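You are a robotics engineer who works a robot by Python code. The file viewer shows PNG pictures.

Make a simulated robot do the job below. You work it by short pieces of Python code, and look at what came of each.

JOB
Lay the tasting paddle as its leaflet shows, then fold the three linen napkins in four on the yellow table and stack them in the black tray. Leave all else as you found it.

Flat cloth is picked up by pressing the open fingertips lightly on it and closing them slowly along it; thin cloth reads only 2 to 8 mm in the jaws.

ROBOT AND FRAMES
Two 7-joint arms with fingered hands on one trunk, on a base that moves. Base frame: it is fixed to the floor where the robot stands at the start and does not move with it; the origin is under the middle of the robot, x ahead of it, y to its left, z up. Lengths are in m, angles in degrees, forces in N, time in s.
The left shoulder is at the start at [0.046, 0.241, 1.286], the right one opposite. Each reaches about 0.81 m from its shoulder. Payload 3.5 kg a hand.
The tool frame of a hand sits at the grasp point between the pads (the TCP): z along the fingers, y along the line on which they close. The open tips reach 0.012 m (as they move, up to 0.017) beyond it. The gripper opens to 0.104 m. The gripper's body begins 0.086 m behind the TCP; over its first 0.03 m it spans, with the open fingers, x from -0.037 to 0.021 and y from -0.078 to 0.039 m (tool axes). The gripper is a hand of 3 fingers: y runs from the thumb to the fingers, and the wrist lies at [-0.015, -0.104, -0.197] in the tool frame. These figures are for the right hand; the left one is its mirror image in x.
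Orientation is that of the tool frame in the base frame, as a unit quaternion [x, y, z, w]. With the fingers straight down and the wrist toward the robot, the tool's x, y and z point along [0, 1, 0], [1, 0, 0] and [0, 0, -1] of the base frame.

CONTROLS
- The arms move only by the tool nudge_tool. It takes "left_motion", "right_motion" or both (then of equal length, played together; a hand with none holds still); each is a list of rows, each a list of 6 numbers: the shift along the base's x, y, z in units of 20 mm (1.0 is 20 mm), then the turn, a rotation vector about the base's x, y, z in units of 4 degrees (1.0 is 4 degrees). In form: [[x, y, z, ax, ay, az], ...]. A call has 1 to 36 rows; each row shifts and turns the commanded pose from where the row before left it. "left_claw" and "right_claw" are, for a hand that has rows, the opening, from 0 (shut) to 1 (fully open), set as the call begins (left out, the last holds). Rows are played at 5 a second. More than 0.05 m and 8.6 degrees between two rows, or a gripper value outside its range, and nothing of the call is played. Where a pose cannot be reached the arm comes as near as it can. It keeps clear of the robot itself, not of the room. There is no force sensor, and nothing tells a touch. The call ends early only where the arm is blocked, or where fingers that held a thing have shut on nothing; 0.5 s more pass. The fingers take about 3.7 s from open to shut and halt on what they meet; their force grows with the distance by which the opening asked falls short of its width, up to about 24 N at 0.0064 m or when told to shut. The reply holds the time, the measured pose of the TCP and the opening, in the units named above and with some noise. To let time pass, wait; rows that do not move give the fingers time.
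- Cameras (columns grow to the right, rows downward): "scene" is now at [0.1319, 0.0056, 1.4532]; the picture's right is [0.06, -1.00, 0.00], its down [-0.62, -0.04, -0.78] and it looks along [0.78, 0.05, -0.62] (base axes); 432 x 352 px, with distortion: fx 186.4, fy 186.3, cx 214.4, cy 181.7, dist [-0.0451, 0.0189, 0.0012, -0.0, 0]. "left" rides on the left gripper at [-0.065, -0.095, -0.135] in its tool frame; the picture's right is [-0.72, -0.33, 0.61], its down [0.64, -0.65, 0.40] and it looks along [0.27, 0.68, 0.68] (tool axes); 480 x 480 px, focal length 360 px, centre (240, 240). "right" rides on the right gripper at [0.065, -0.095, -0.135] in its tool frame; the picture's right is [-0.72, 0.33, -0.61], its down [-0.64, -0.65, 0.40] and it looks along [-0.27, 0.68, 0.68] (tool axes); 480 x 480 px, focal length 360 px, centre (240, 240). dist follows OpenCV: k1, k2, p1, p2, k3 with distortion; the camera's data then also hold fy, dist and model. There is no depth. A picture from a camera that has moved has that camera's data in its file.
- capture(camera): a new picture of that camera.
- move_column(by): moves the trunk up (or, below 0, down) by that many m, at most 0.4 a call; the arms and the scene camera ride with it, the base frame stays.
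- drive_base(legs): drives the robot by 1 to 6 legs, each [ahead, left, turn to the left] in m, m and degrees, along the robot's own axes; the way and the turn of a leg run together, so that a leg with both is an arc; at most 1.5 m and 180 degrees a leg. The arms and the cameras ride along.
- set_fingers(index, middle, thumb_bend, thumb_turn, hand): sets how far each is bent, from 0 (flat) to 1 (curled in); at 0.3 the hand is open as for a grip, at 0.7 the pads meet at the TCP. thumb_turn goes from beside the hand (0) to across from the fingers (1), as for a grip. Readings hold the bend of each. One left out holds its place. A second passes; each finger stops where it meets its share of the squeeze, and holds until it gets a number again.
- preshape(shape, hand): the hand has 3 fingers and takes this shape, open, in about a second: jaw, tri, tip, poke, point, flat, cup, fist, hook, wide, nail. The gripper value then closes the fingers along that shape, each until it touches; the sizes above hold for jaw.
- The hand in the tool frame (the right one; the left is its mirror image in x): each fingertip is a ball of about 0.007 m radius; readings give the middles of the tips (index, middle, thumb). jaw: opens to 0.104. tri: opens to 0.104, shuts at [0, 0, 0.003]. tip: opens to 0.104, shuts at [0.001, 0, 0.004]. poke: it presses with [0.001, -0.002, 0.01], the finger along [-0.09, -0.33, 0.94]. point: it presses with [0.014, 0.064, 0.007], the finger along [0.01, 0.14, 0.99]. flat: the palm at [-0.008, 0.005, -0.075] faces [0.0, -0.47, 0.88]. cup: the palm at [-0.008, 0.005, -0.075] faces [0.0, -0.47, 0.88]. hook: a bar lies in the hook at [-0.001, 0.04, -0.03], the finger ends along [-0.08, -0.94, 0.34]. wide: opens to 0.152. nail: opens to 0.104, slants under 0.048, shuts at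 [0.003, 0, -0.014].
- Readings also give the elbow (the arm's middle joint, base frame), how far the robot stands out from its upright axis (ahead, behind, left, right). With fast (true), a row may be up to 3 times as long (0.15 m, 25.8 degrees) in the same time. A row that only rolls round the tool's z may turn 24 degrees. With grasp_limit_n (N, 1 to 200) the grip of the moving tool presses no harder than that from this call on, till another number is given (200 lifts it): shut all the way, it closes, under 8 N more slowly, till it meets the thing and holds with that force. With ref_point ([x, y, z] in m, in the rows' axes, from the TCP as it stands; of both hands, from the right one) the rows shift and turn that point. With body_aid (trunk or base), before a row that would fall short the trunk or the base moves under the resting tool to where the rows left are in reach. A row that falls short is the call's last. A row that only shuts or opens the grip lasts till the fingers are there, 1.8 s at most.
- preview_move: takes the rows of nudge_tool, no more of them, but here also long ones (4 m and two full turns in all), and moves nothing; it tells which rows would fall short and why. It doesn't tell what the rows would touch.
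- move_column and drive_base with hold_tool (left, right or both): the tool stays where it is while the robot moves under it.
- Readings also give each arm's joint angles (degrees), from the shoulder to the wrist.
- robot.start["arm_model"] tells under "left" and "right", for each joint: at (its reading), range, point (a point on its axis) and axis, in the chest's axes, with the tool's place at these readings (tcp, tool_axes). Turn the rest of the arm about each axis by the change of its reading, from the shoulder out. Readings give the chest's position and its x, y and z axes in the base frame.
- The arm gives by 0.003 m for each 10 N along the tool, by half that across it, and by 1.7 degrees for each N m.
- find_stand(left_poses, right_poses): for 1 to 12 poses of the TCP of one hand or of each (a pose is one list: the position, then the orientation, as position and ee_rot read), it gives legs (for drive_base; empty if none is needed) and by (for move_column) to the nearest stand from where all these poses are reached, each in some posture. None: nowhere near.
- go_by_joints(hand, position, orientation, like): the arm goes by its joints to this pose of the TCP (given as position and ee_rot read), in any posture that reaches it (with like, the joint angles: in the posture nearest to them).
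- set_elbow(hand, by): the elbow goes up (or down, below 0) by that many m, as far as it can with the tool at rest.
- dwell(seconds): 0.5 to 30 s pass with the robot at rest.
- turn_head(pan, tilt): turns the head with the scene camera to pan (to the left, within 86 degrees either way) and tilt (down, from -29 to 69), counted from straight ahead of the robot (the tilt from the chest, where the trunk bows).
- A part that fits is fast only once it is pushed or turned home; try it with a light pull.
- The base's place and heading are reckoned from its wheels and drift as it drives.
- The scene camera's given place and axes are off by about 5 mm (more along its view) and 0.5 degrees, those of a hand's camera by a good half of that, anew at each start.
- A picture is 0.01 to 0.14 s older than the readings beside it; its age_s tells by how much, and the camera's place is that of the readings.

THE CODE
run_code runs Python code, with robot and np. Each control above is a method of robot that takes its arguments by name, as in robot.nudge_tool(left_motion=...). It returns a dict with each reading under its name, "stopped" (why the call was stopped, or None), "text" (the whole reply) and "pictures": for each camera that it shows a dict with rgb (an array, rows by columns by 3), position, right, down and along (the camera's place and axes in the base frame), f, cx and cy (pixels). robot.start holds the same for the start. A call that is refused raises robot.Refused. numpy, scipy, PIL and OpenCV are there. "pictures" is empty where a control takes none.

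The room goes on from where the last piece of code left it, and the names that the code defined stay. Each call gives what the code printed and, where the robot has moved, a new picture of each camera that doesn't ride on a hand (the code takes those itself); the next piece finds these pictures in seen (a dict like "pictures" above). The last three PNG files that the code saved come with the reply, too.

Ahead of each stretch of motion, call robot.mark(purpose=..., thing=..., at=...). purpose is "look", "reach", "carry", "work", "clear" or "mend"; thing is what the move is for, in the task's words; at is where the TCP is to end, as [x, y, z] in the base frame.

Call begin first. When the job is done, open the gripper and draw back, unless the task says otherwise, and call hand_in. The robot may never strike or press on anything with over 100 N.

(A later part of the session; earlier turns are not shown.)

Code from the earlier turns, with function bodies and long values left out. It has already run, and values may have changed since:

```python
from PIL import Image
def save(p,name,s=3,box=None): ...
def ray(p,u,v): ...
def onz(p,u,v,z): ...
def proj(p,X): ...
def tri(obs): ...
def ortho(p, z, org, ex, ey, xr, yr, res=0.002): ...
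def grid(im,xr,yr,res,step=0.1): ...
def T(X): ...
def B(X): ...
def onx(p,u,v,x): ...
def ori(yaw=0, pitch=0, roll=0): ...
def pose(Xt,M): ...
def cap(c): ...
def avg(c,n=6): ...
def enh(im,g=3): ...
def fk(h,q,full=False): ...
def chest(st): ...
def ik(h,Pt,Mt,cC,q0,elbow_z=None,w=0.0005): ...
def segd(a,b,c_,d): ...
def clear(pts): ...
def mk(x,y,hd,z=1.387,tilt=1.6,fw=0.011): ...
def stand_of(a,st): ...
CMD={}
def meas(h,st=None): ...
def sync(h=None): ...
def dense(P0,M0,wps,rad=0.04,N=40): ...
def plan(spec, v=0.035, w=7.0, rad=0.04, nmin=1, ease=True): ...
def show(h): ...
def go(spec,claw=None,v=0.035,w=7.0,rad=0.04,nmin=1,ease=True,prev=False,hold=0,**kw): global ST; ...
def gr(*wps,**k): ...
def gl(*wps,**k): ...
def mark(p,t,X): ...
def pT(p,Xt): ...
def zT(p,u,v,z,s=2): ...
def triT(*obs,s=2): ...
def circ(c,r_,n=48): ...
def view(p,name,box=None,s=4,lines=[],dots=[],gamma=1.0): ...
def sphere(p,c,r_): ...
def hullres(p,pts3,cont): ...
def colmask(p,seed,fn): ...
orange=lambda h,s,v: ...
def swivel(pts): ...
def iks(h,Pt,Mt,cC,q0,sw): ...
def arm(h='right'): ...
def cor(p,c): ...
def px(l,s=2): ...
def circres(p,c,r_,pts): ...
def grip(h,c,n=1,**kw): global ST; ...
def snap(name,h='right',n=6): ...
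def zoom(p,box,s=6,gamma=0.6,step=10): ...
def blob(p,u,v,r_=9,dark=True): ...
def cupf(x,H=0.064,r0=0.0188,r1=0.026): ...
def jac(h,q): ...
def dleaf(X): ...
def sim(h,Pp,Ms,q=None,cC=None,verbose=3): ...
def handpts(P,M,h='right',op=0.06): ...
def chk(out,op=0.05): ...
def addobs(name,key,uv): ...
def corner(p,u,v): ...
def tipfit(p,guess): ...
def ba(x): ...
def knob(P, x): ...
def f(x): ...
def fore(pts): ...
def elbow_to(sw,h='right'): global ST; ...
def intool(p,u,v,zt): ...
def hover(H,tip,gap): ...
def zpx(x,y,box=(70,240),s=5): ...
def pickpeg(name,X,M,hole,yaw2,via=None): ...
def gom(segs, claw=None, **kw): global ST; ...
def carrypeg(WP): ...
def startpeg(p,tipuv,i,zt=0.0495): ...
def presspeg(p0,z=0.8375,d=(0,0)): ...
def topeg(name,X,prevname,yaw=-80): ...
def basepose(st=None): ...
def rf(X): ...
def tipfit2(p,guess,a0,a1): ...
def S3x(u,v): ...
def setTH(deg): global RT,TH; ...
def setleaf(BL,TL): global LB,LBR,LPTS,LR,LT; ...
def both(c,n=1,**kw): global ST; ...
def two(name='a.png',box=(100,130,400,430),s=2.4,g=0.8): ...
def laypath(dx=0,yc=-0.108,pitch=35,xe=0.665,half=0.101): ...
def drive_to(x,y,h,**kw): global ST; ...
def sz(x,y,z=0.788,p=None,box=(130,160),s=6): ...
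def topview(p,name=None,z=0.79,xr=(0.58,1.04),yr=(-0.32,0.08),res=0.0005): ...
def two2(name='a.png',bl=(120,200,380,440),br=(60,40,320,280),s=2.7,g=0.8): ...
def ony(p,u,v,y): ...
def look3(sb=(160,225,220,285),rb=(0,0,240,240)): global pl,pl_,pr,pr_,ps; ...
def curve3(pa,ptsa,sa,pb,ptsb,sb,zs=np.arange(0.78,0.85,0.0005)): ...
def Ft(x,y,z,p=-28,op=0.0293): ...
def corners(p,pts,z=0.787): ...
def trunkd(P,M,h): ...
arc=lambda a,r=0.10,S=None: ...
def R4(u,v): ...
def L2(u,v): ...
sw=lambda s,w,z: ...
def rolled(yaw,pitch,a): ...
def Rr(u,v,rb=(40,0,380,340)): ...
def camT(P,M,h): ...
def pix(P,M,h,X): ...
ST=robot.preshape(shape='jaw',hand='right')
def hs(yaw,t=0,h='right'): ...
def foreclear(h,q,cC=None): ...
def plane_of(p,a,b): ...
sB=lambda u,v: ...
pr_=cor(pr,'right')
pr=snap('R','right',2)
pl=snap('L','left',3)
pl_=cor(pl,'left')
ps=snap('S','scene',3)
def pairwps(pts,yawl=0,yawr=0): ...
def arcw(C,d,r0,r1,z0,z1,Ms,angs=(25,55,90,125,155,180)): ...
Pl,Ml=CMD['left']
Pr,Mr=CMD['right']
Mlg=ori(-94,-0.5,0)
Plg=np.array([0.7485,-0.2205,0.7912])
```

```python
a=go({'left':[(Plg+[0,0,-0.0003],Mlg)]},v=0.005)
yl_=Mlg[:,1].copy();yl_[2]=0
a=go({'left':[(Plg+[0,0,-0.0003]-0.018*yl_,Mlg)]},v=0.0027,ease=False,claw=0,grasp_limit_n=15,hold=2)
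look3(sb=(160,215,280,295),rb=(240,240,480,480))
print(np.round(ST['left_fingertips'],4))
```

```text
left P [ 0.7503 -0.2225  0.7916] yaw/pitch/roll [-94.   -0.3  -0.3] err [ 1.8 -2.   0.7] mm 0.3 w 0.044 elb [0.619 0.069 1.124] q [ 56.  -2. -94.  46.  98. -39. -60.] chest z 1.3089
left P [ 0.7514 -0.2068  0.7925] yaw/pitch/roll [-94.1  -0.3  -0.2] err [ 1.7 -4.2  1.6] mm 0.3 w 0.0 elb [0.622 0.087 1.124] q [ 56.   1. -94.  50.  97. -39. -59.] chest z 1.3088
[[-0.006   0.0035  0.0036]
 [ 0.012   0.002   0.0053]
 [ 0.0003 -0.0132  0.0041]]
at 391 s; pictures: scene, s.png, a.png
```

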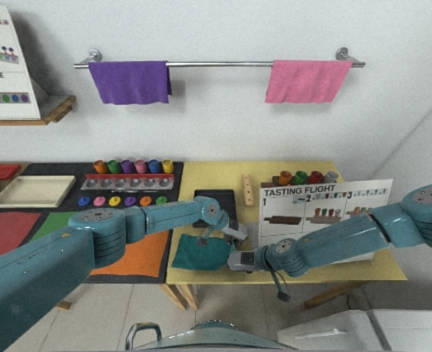

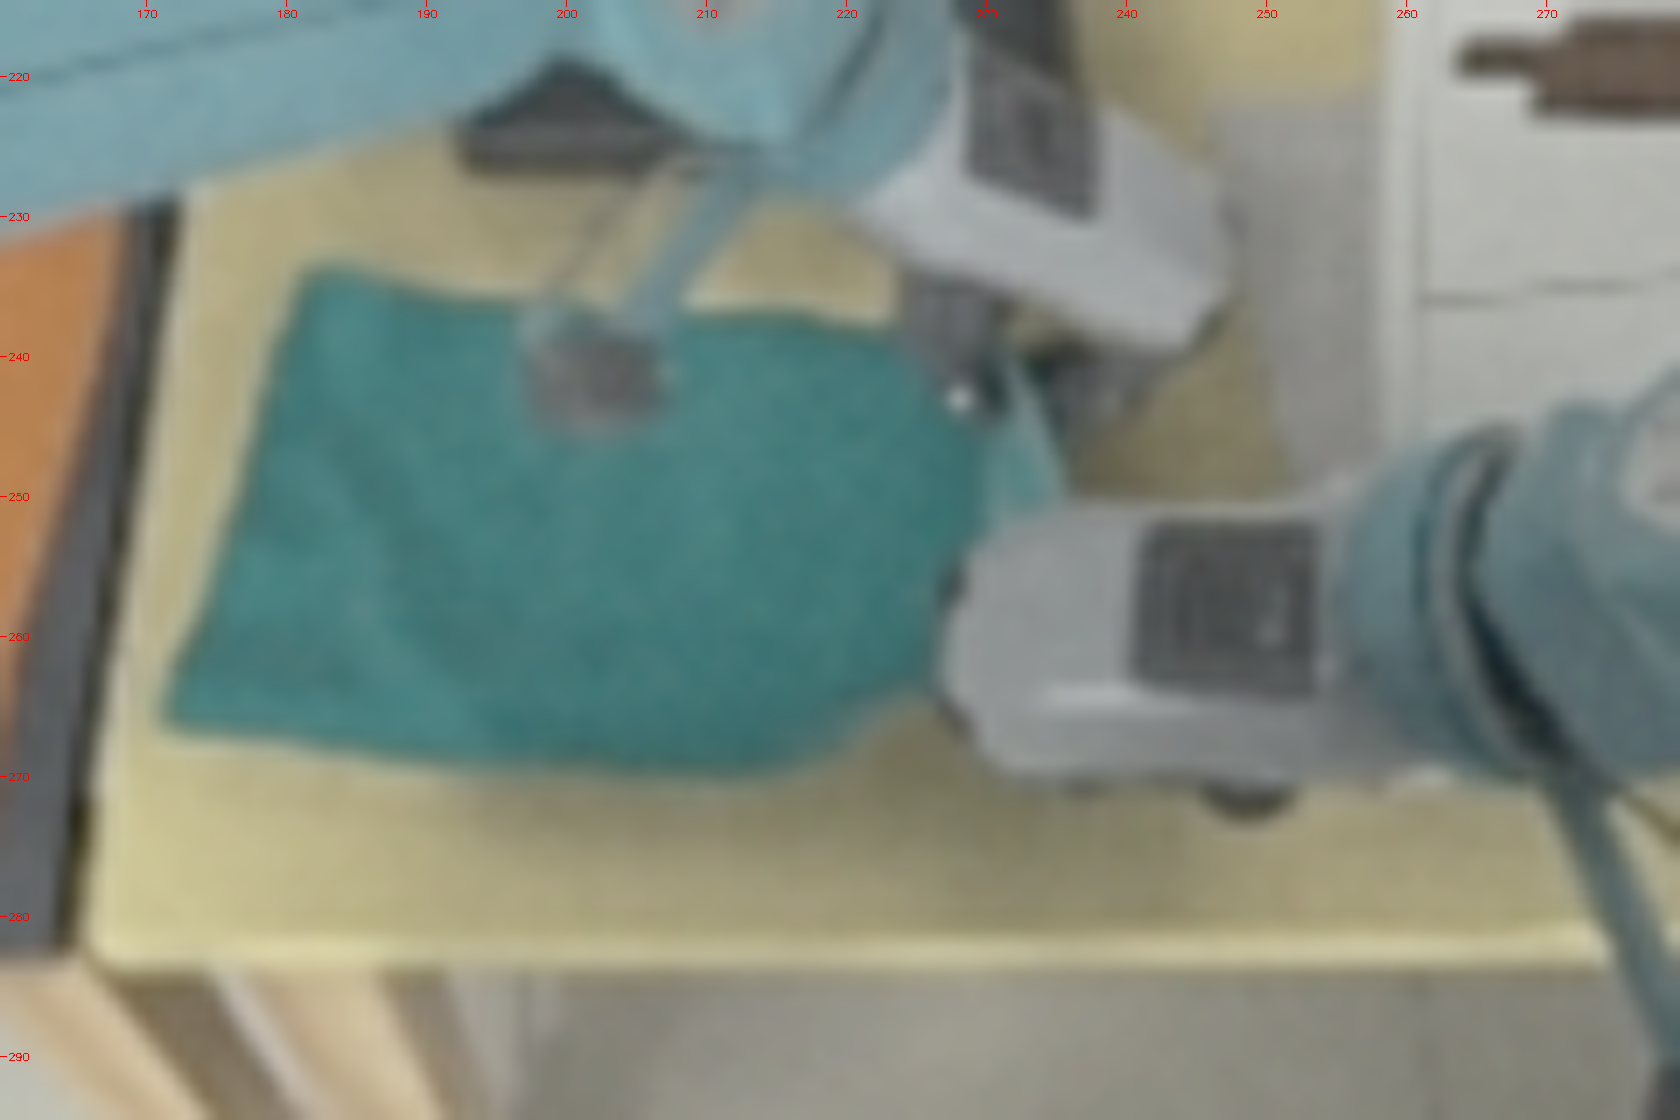

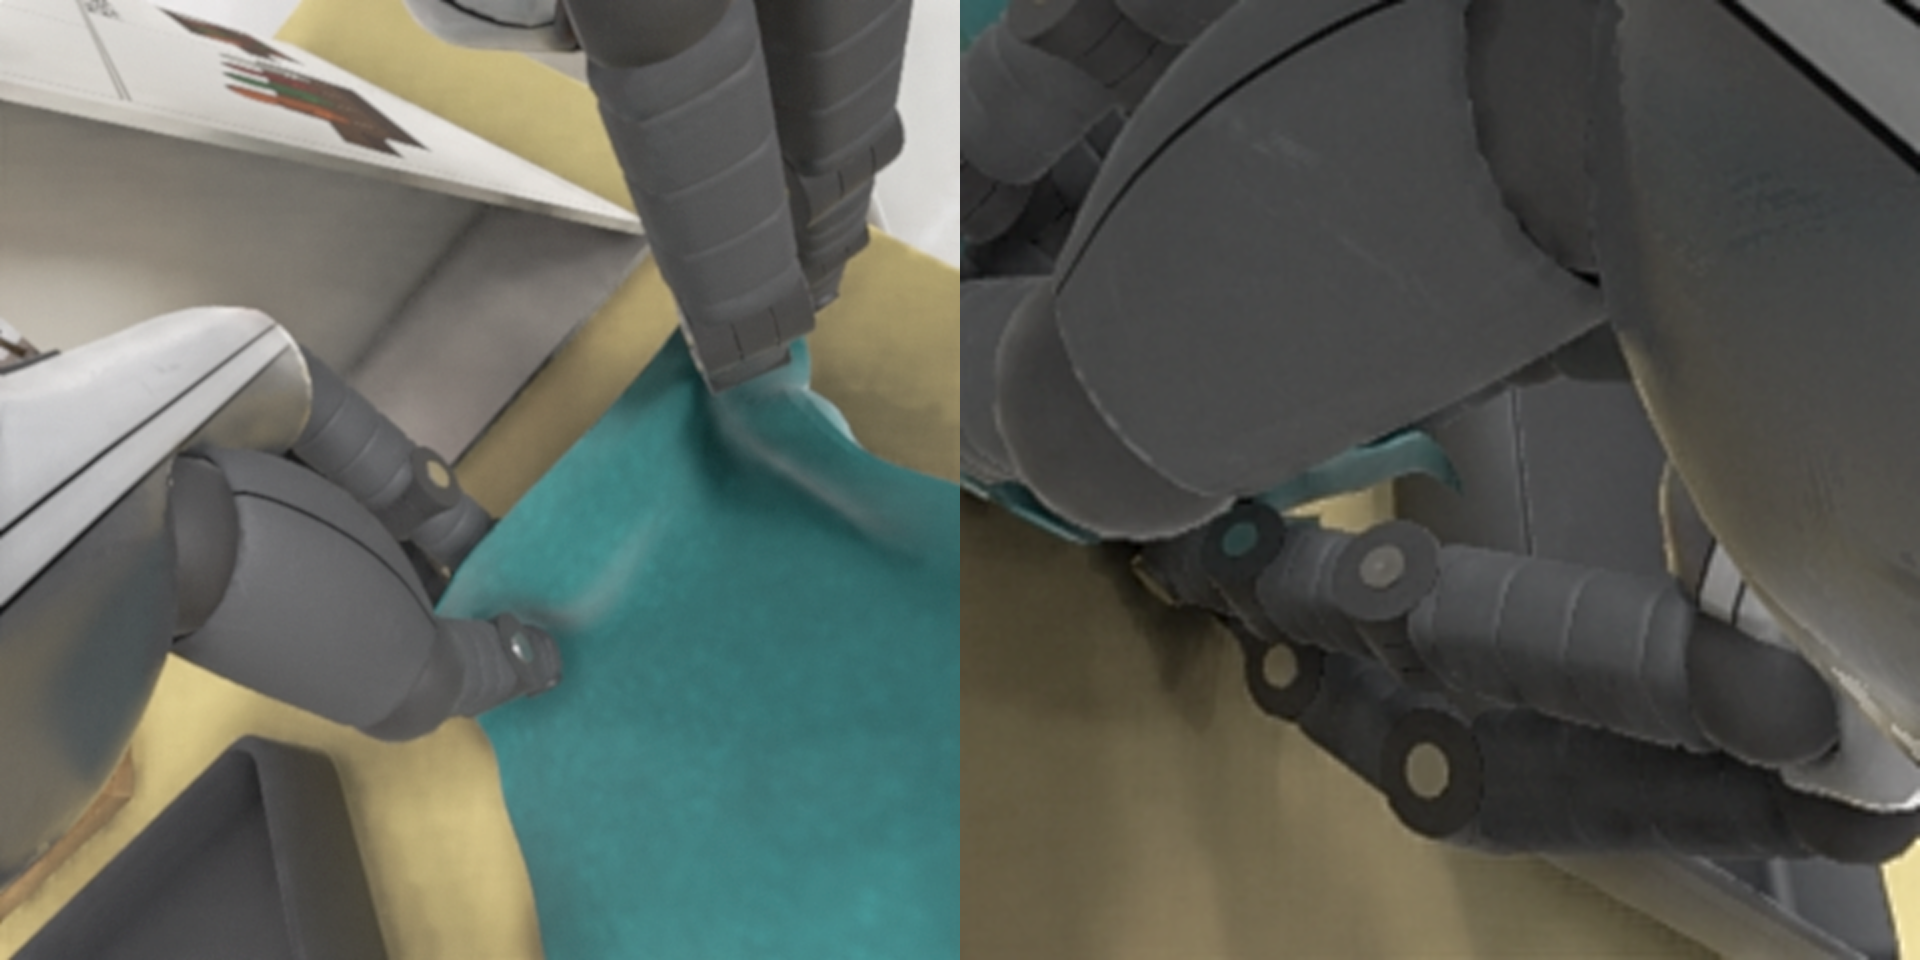

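```python
Pl,Ml=CMD['left'];Pr,Mr=CMD['right']
def arcp(P0,P1,H,angs):
    P0,P1=np.array(P0),np.array(P1);L=[]
    for a_ in angs:
        t=(1-np.cos(np.radians(a_)))/2;X=P0+(P1-P0)*t;X[2]+=H*np.sin(np.radians(a_));L.append(X)
    return L
AL=arcp((0.750,-0.203,0.795),(0.767,-0.043,0.803),0.070,(20,45,70,90,115,140,160,180))
AR=arcp((0.661,-0.204,0.802),(0.678,0.007,0.805),0.084,(20,45,70,90,115,140,160,180))
ML=[ori(-94,p,0) for p in (0,1,2,3,6,9,12,14)];MR=[ori(y,p,-8) for y,p in ((78,4),(79,3),(80,3),(81,2),(82,1),(83,0),(84,-1),(84,-2))]
mark('work','teal napkin: second fold',AL[-1])
a=go({'left':list(zip(AL[:4],ML[:4])),'right':list(zip(AR[:4],MR[:4]))},v=0.014,rad=0.015)
look3(sb=(160,215,280,295),rb=(0,0,480,480))
```

```text
left P [ 0.76   -0.1244  0.8676] yaw/pitch/roll [-94.3   3.1  -0.1] err [ 1.5 -1.4 -1.4] mm 0.4 w 0.0 elb [0.632 0.2   1.164] q [ 64.  23. -93.  77.  99. -41. -54.] chest z 1.31
right P [ 0.6685 -0.099   0.8864] yaw/pitch/roll [80.8  2.1 -7.9] err [-1.  -0.5 -1.1] mm 0.2 w 0.0 elb [ 0.674 -0.419  1.259] q [  87.   13. -132.  109.   14.  -28.   64.] chest z 1.31
at 396 s; pictures: scene, s.png, a.png
```

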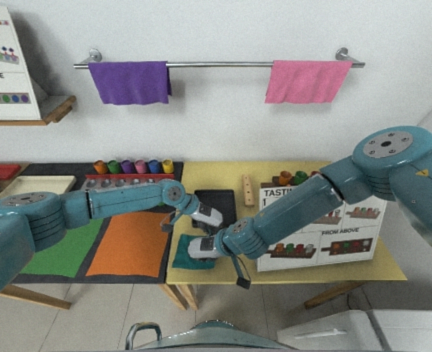

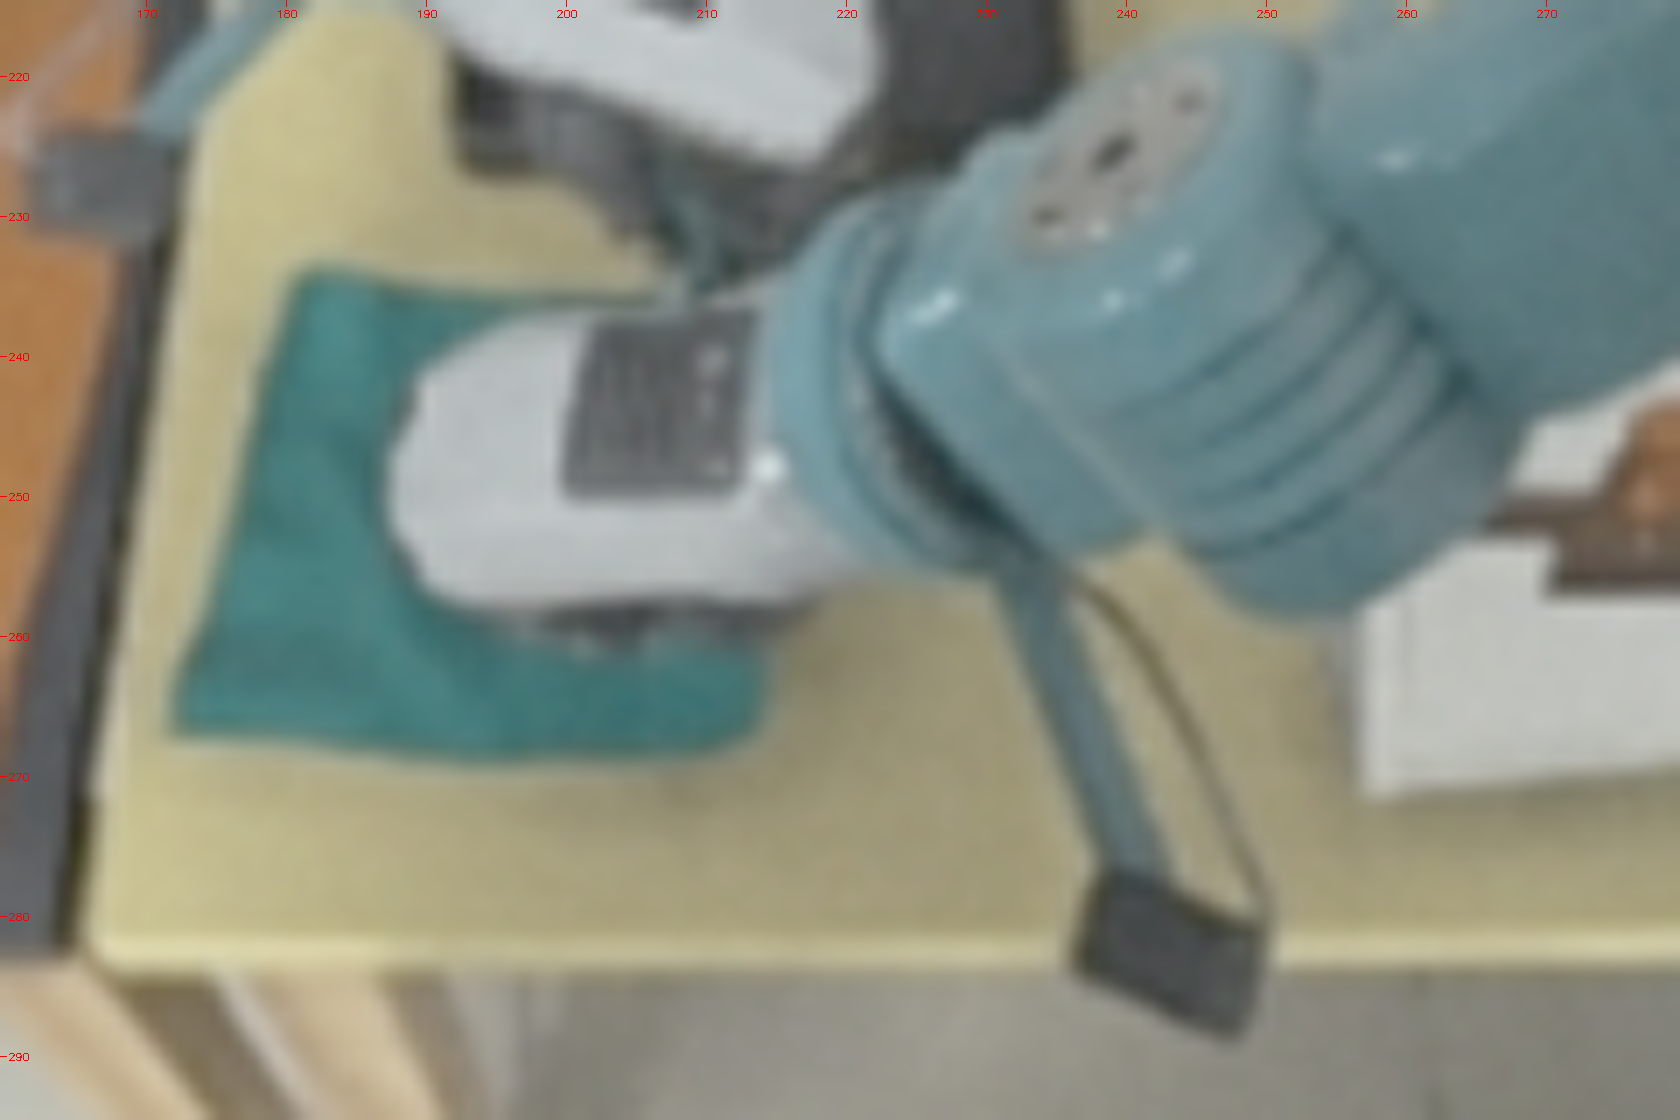

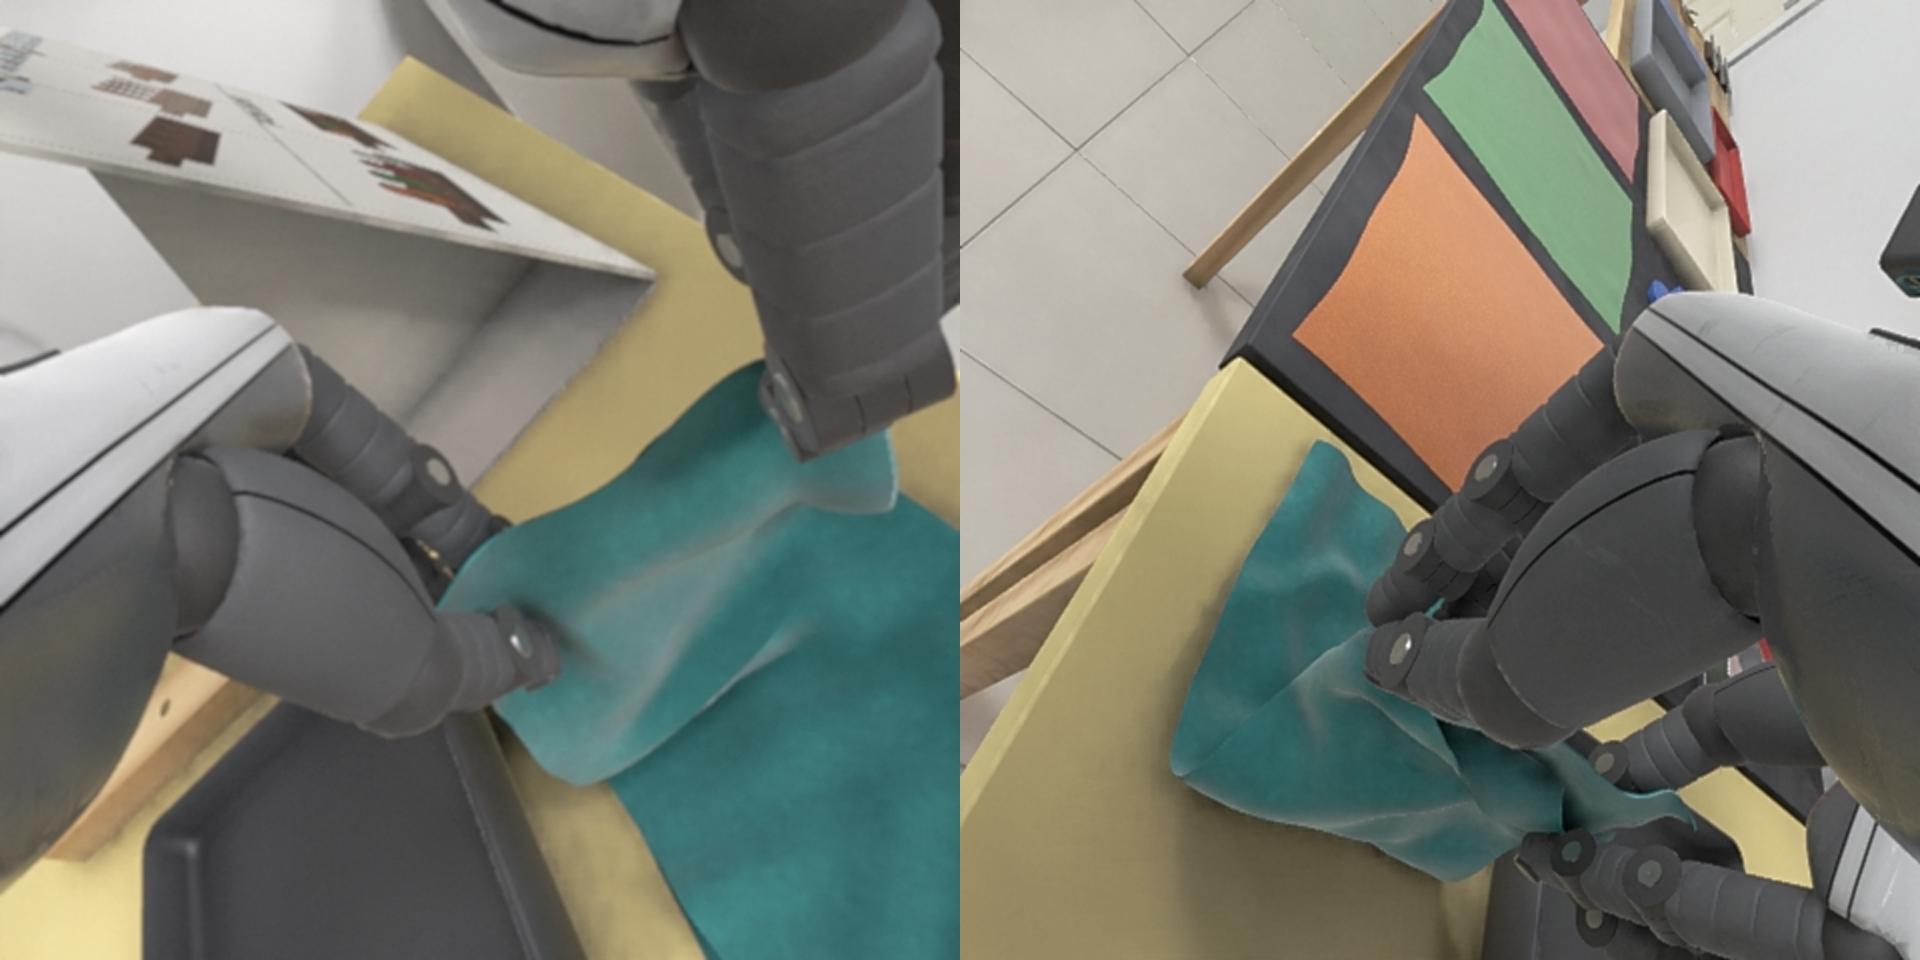

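```python
for nm,(u,v) in {'FL':(160+168/14,215+735/14),'BL':(160+300/14,215+268/14),'kink':(160+765/14,215+720/14)}.items():
    print(nm,T(onz(ps,u-0.5,v-0.5,0.789)).round(4))
corners(pr_,{'FL':(1315-960,440),'kink':(1178-960,775),'kinkB':(1450-960,880)},0.792)
AL=arcp((0.750,-0.203,0.795),(0.767,-0.044,0.806),0.070,(20,45,70,90,115,140,160,180))
AR=arcp((0.661,-0.204,0.802),(0.677,0.003,0.807),0.084,(20,45,70,90,115,140,160,180))
a=go({'left':list(zip(AL[4:],ML[4:])),'right':list(zip(AR[4:],MR[4:]))},v=0.014,rad=0.015)
look3(sb=(150,205,250,295),rb=(0,0,480,480))
```

```text
FL [0.6668 0.0178 0.789 ]
BL [ 0.7917 -0.0012  0.789 ]
kink [ 0.6699 -0.1298  0.789 ]
FL [0.6665 0.0091 0.792 ]
kink [ 0.6691 -0.1301  0.792 ]
kinkB [ 0.7895 -0.1232  0.792 ]
left P [ 0.7679 -0.0457  0.805 ] yaw/pitch/roll [-94.2  14.    0. ] err [ 0.9 -1.7 -1. ] mm 0.2 w 0.0 elb [0.585 0.223 1.113] q [ 48.  27. -78.  59. 120. -49. -95.] chest z 1.3098
right P [0.6755 0.0026 0.806 ] yaw/pitch/roll [84.  -1.9 -8.3] err [-1.5 -0.4 -1. ] mm 0.3 w 0.0 elb [ 0.635 -0.332  1.152] q [  64.   -2. -117.   76.   40.  -29.   24.] chest z 1.3098
at 404 s; pictures: scene, s.png, a.png
```

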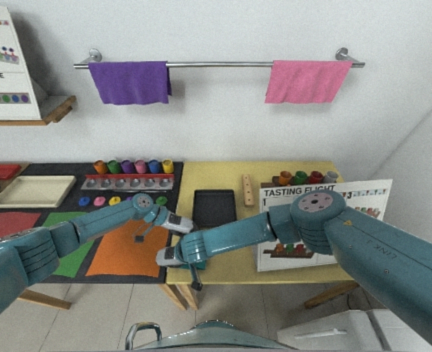

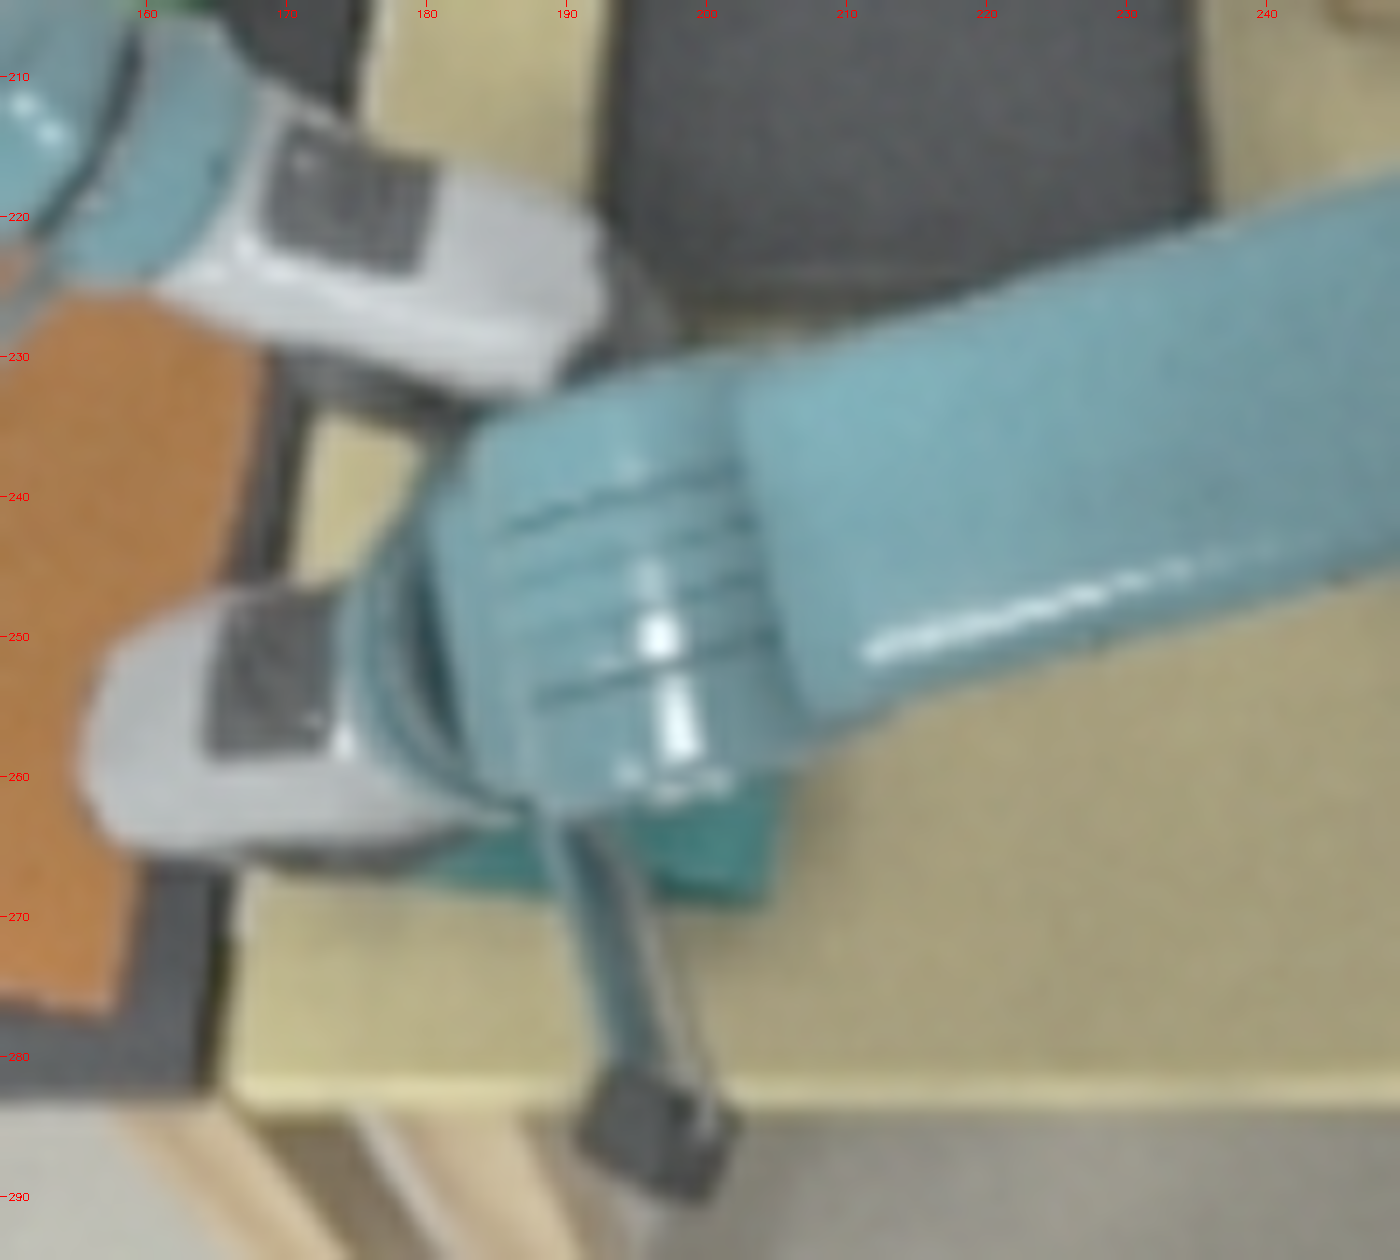

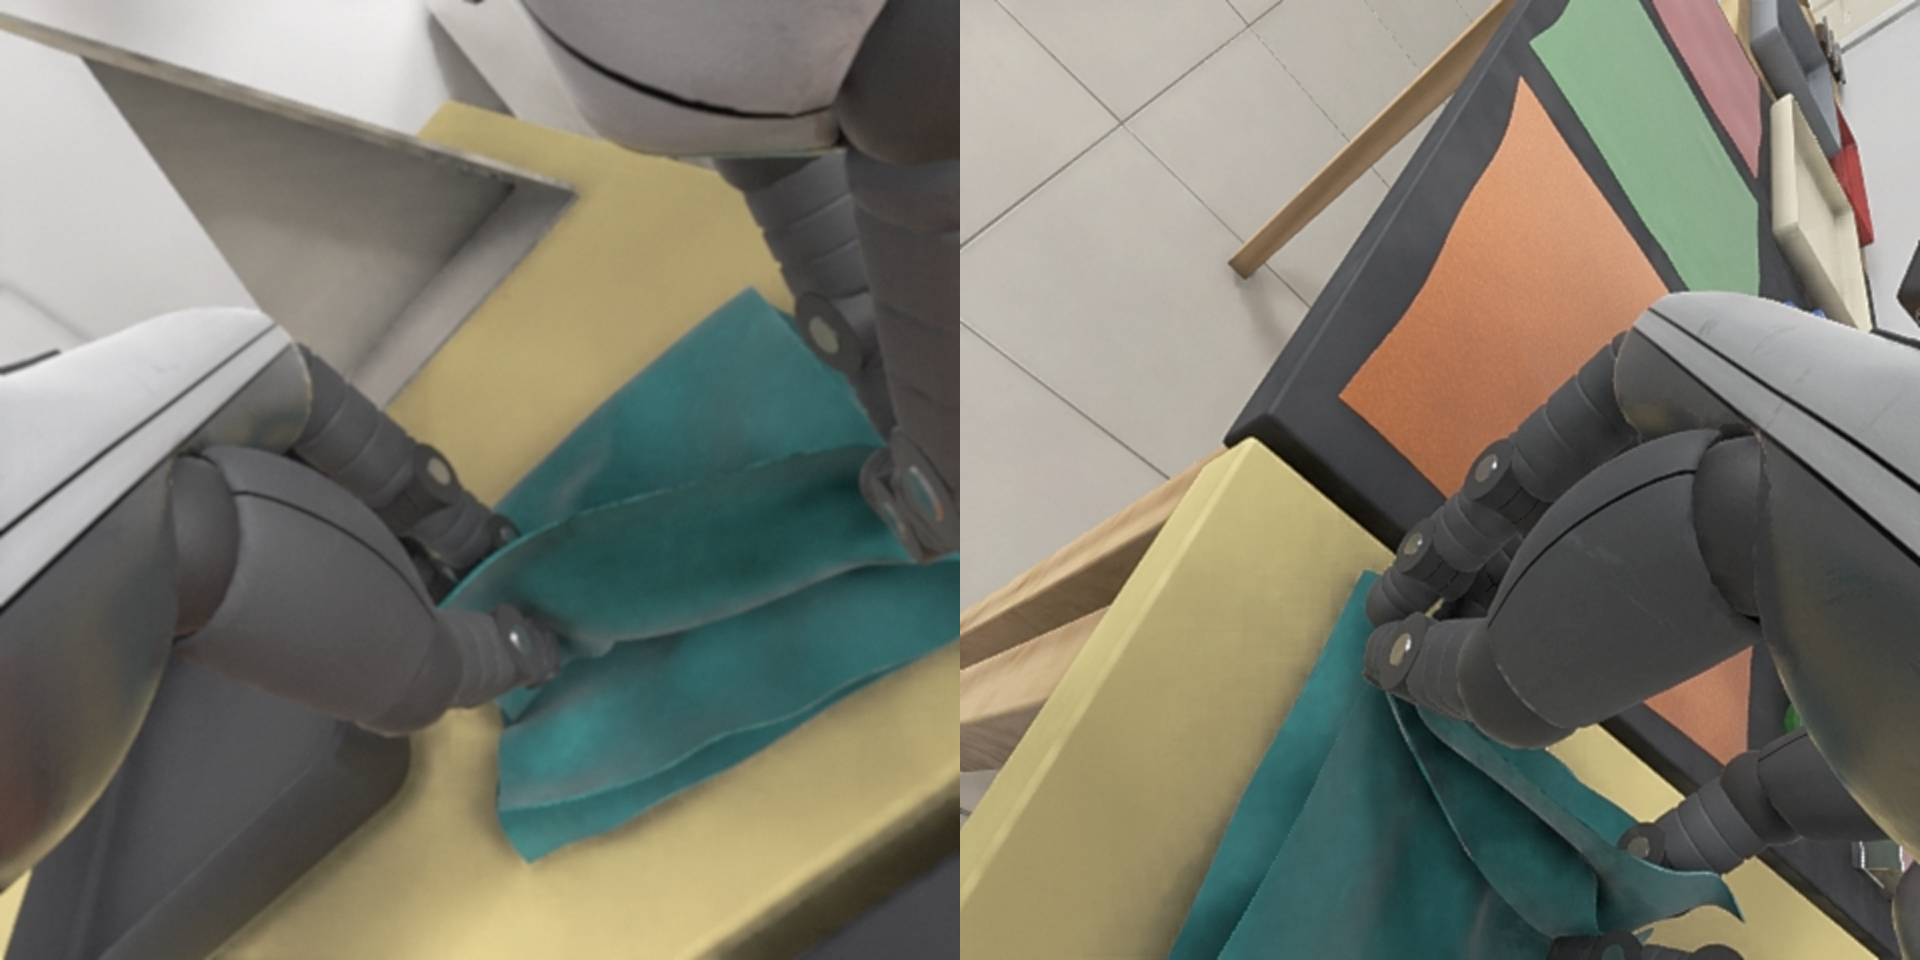

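```python
Pl,Ml=CMD['left'];Pr,Mr=CMD['right']
mark('clear','teal napkin',(0.775,0.03,0.87))
M1=ori(-94,0,0);M2=ori(-94,-4,0)
a=gom([({'left':[(Pl+[0.001,0.016,0.003],M1)],'right':[(Pr+[0.001,0.012,0.002],Mr)]},dict(v=0.0028,w=3,ease=False)),
       ({'left':[(Pl+[0.005,0.066,0.003],M2)],'right':[(Pr+[0.001,0.028,0.022],Mr)]},dict(v=0.008,ease=False)),
       ({'left':[(Pl+[0.005,0.078,0.025],M2),(np.array([0.76,0.0,0.875]),ori(-94,0,0))],'right':[(Pr+[-0.005,0.01,0.06],Mr),(np.array([0.64,-0.12,0.89]),ori(55,4,-8))]},dict(v=0.022,rad=0.02))],claw={'left':0.3,'right':0.25})
look3(sb=(150,205,250,295),rb=(0,0,480,480))
```

```text
left P [ 0.7608 -0.0015  0.8733] yaw/pitch/roll [-94.   -0.3   0.1] err [ 0.8 -1.5 -1.7] mm 0.3 w 0.0313 elb [0.6   0.28  1.184] q [ 64.  40. -92.  85. 103. -46. -63.] chest z 1.3097
right P [ 0.639  -0.1205  0.8896] yaw/pitch/roll [55.   4.2 -7.9] err [-1.  -0.5 -0.4] mm 0.2 w 0.0254 elb [ 0.53  -0.489  1.075] q [ 36.  29. -84. 122.   7. -65.  34.] chest z 1.3097
at 409 s; pictures: scene, s.png, a.png
```

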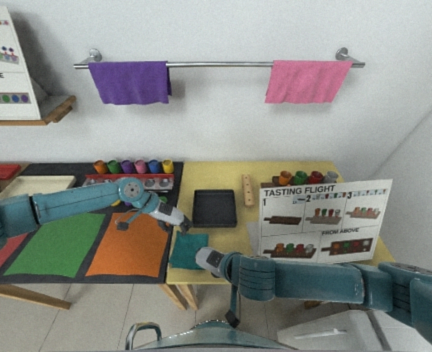

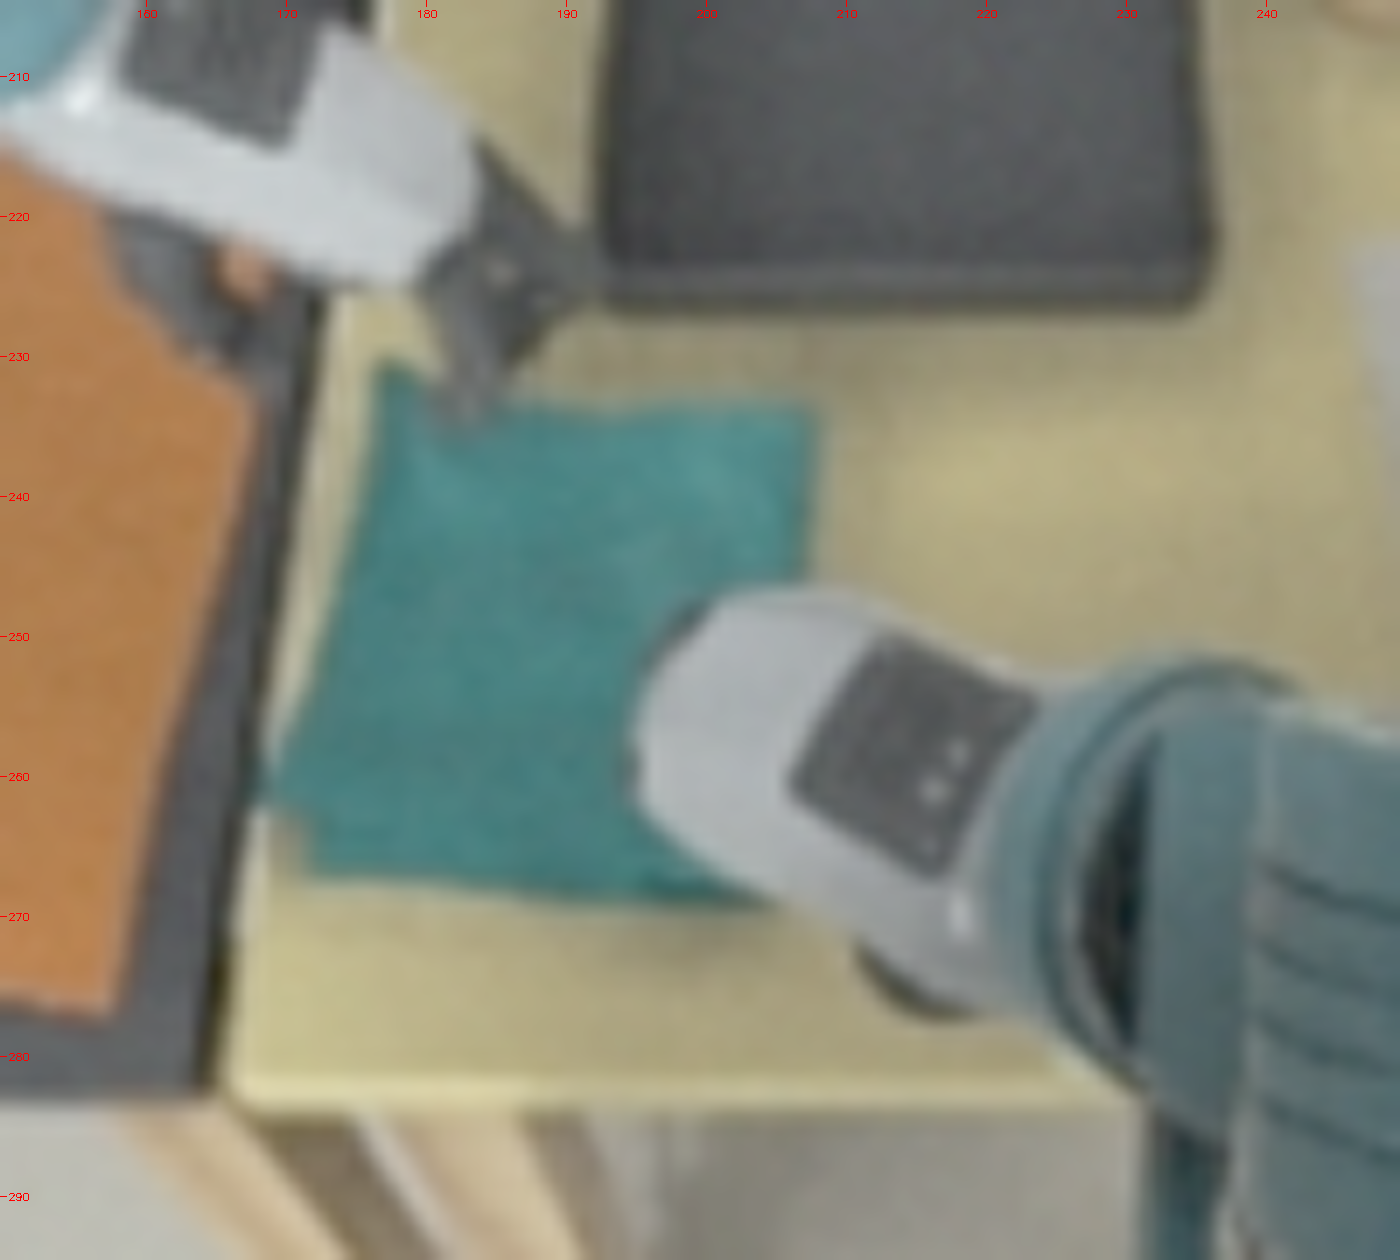

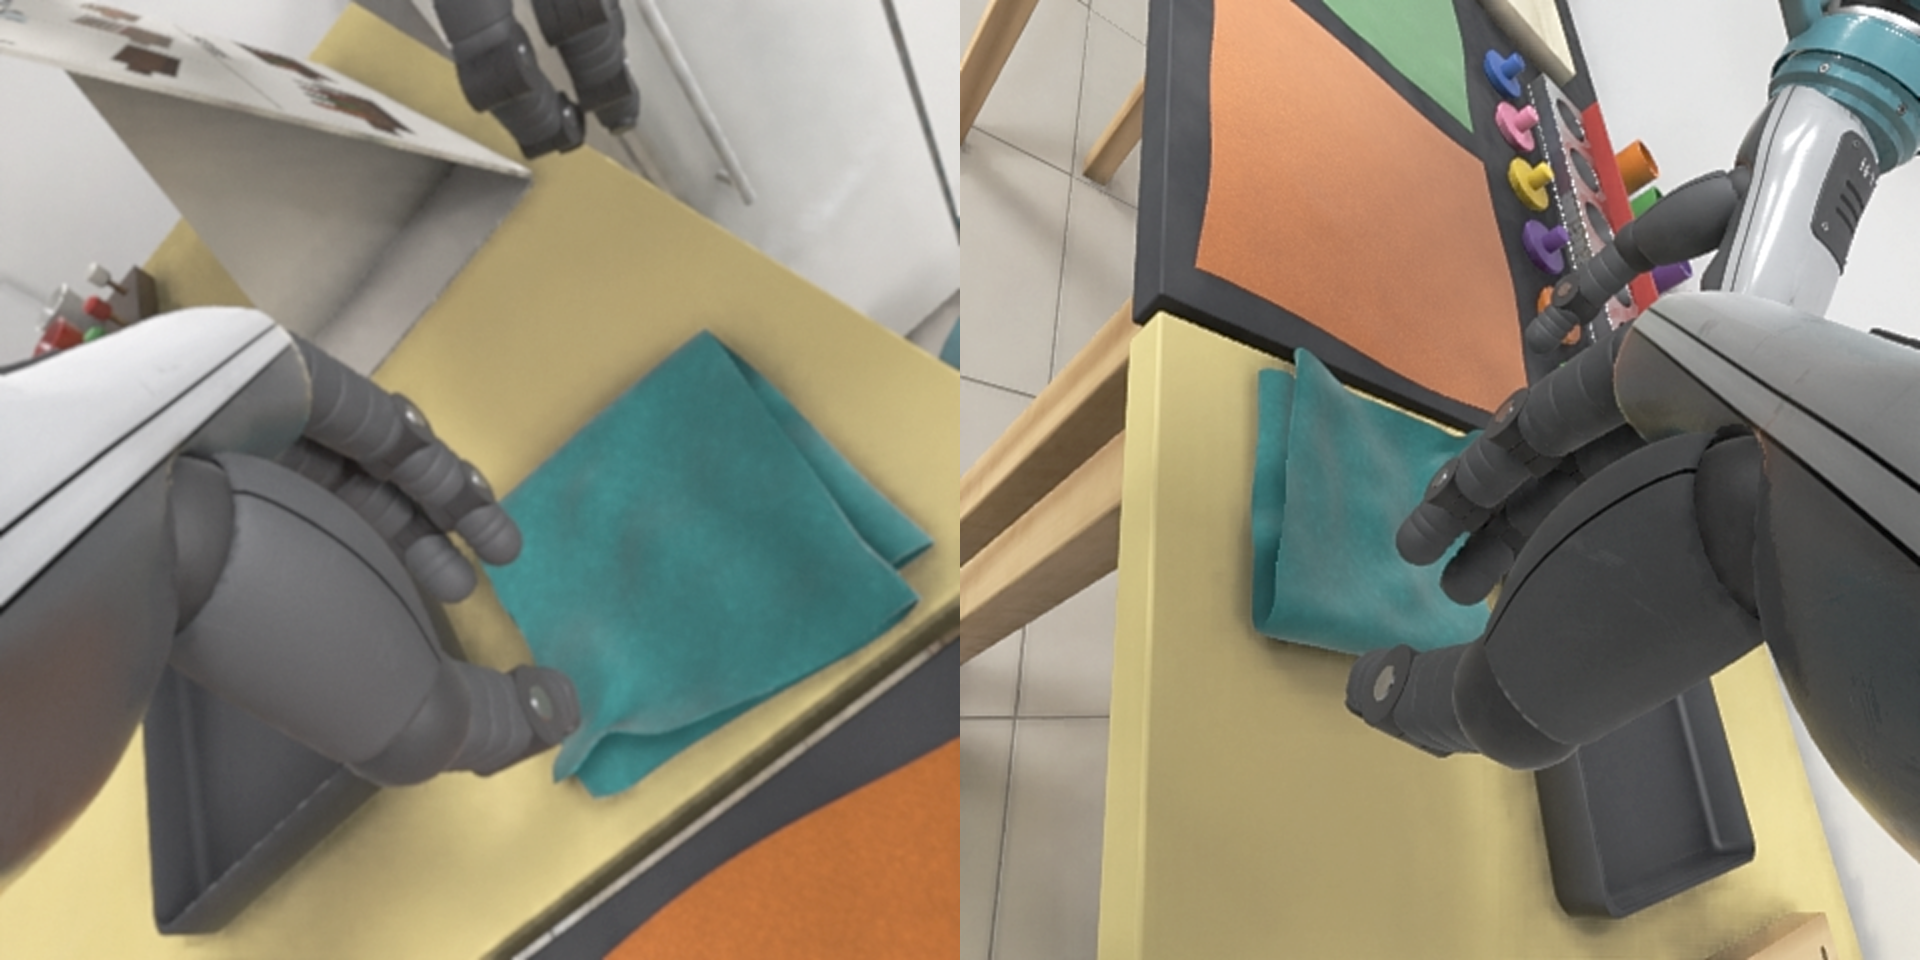

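```python
print('FL top',T(tri([(pl_,*L2(918,599)),(pr_,*L2(1298-960,349))])[0]).round(4))
print('FL bot',T(tri([(pl_,*L2(932,543)),(pr_,*L2(1260-960,370))])[0]).round(4))
print('kink',T(tri([(pl_,*L2(706,331)),(pr_,*L2(1262-960,632))])[0]).round(4))
corners(pl_,{'BLtop':(555,780),'BL2':(600,796),'BL3':(625,790),'spine':(510,490),'spine2':(600,415),'back':(490,570),'back2':(535,660)},0.795)
corners(pl_,{'BL2':(600,796),'BL3':(625,790)},0.787)
for nm,(u,v) in {'spineB':(150+815/14,205+408/14),'spineM':(150+805/14,205+570/14)}.items():
    print(nm,T(onz(ps,u-0.5,v-0.5,0.793)).round(4))
a_=topview(ps,None,z=0.793,xr=(0.62,0.84),yr=(-0.16,0.06))
b_=topview(pl_,None,z=0.793,xr=(0.62,0.84),yr=(-0.16,0.06))
c_=topview(pr_,None,z=0.793,xr=(0.62,0.84),yr=(-0.16,0.06))
Image.fromarray(np.hstack([a_,b_,c_])).save('b.png')
```

```text
FL top [0.6861 0.0281 0.7925]
FL bot [0.6715 0.0159 0.7838]
kink [ 0.6652 -0.0997  0.786 ]
BLtop [0.8054 0.0031 0.795 ]
BL2 [0.7942 0.016  0.795 ]
BL3 [0.786  0.0193 0.795 ]
spine [ 0.7642 -0.1034  0.795 ]
spine2 [ 0.7165 -0.0986  0.795 ]
back [ 0.7894 -0.0796  0.795 ]
back2 [ 0.7912 -0.0351  0.795 ]
BL2 [0.7975 0.013  0.787 ]
BL3 [0.7891 0.0163 0.787 ]
spineB [ 0.7892 -0.1056  0.793 ]
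spineM [ 0.7428 -0.1037  0.793 ]
at 409 s; pictures: b.png
```

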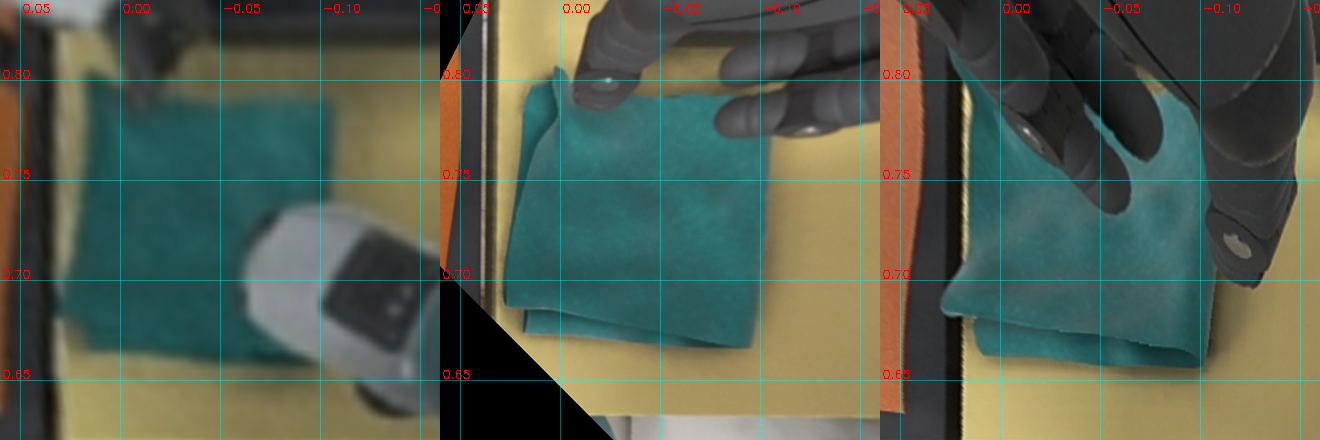

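```python
Msp=ori(-93,-2,0);Psp=np.array([0.7245,-0.081,0.7912])
wl=[(Psp+[0.006,0.012,0.045],ori(-93,-1,0)),(Psp+[0,0,0.018],Msp)]
wr=[(np.array([0.642,-0.18,0.897]),ori(42,3,-6)),(np.array([0.645,-0.205,0.90]),ori(35,2,-5))]
out=go({'left':wl,'right':wr},v=0.025,w=7,rad=0.02,prev=True)
tr=[(Psp+[0,0.021,0],Msp),(np.array([0.73,-0.02,0.85]),Msp),(np.array([0.74,-0.02,0.92]),ori(-80,0,0)),(np.array([0.80,-0.09,0.93]),ori(-35,5,0)),(np.array([0.848,-0.131,0.915]),ori(0,8,0)),(np.array([0.85,-0.131,0.875]),ori(0,8,0)),(np.array([0.895,-0.131,0.835]),ori(0,10,0)),(np.array([0.93,-0.131,0.808]),ori(0,12,0)),(np.array([0.945,-0.131,0.81]),ori(0,12,0)),(np.array([0.94,-0.12,0.89]),ori(0,15,0))]
out=go({'left':wl+tr},v=0.035,w=8,rad=0.02,prev=True)
q=sim('left',out['left'][1],out['left'][2],verbose=3)
```

```text
6 every row is in reach
left fingertips at the last pose, as now bent (base frame): [[0.651, 0.321, 0.803], [0.666, 0.329, 0.803], [0.632, 0.363, 0.805]]
right fingertips at the last pose, as now bent (base frame): [[0.649, 0.216, 0.896], [0.665, 0.21, 0.897], [0.64, 0.176, 0.896]]
26 every row is in reach
left fingertips at the last pose, as now bent (base frame): [[0.866, 0.44, 0.89], [0.857, 0.455, 0.89], [0.826, 0.42, 0.879]]
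0 [0.76  0.    0.875] [ 64.  40. -91.  85. 103. -46. -64.] err 0.000 sw -91 elb [0.6  0.28 1.18] leaf: fore 0.372 hand 0.275 cam 0.377
3 [ 0.73  -0.07   0.832] [ 61.  30. -98.  84.  92. -37. -50.] err 0.000 sw -89 elb [0.61 0.24 1.16] leaf: fore 0.301 hand 0.209 cam 0.309
6 [ 0.729 -0.027  0.84 ] [ 62.  37. -97.  88.  94. -39. -53.] err 0.000 sw -92 elb [0.6  0.27 1.17] leaf: fore 0.341 hand 0.250 cam 0.350
9 [ 0.748 -0.029  0.92 ] [ 70.  45. -97. 104.  77. -35. -16.] err 0.000 sw -93 elb [0.6  0.3  1.21] leaf: fore 0.362 hand 0.242 cam 0.345
12 [ 0.779 -0.065  0.926] [ 64.  39. -90. 107.  43. -42.  29.] err 0.000 sw -84 elb [0.6  0.28 1.18] leaf: fore 0.326 hand 0.207 cam 0.279
15 [ 0.81  -0.099  0.927] [ 56.  29. -82. 103.  21. -60.  56.] err 0.000 sw -71 elb [0.61 0.23 1.14] leaf: fore 0.272 hand 0.179 cam 0.201
18 [ 0.841 -0.125  0.915] [ 52.  14. -79.  91.   7. -76.  75.] err 0.000 sw -61 elb [0.61 0.16 1.11] leaf: fore 0.204 hand 0.151 cam 0.116
21 [ 0.888 -0.131  0.841] [ 50.   5. -80.  64.   1. -60.  80.] err 0.000 sw -60 elb [0.6  0.11 1.1 ] leaf: fore 0.158 hand 0.149 cam 0.073
24 [ 0.943 -0.126  0.847] [ 54.  -1. -79.  48.  -1. -49.  80.] err 0.000 sw -63 elb [0.62 0.08 1.12] leaf: fore 0.156 hand 0.155 cam 0.089
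26 [ 0.94 -0.12  0.89] [ 55.   5. -78.  62.   1. -57.  78.] err 0.000 sw -63 elb [0.62 0.11 1.13] leaf: fore 0.164 hand 0.158 cam 0.083
at 409 s; pictures: scene
```

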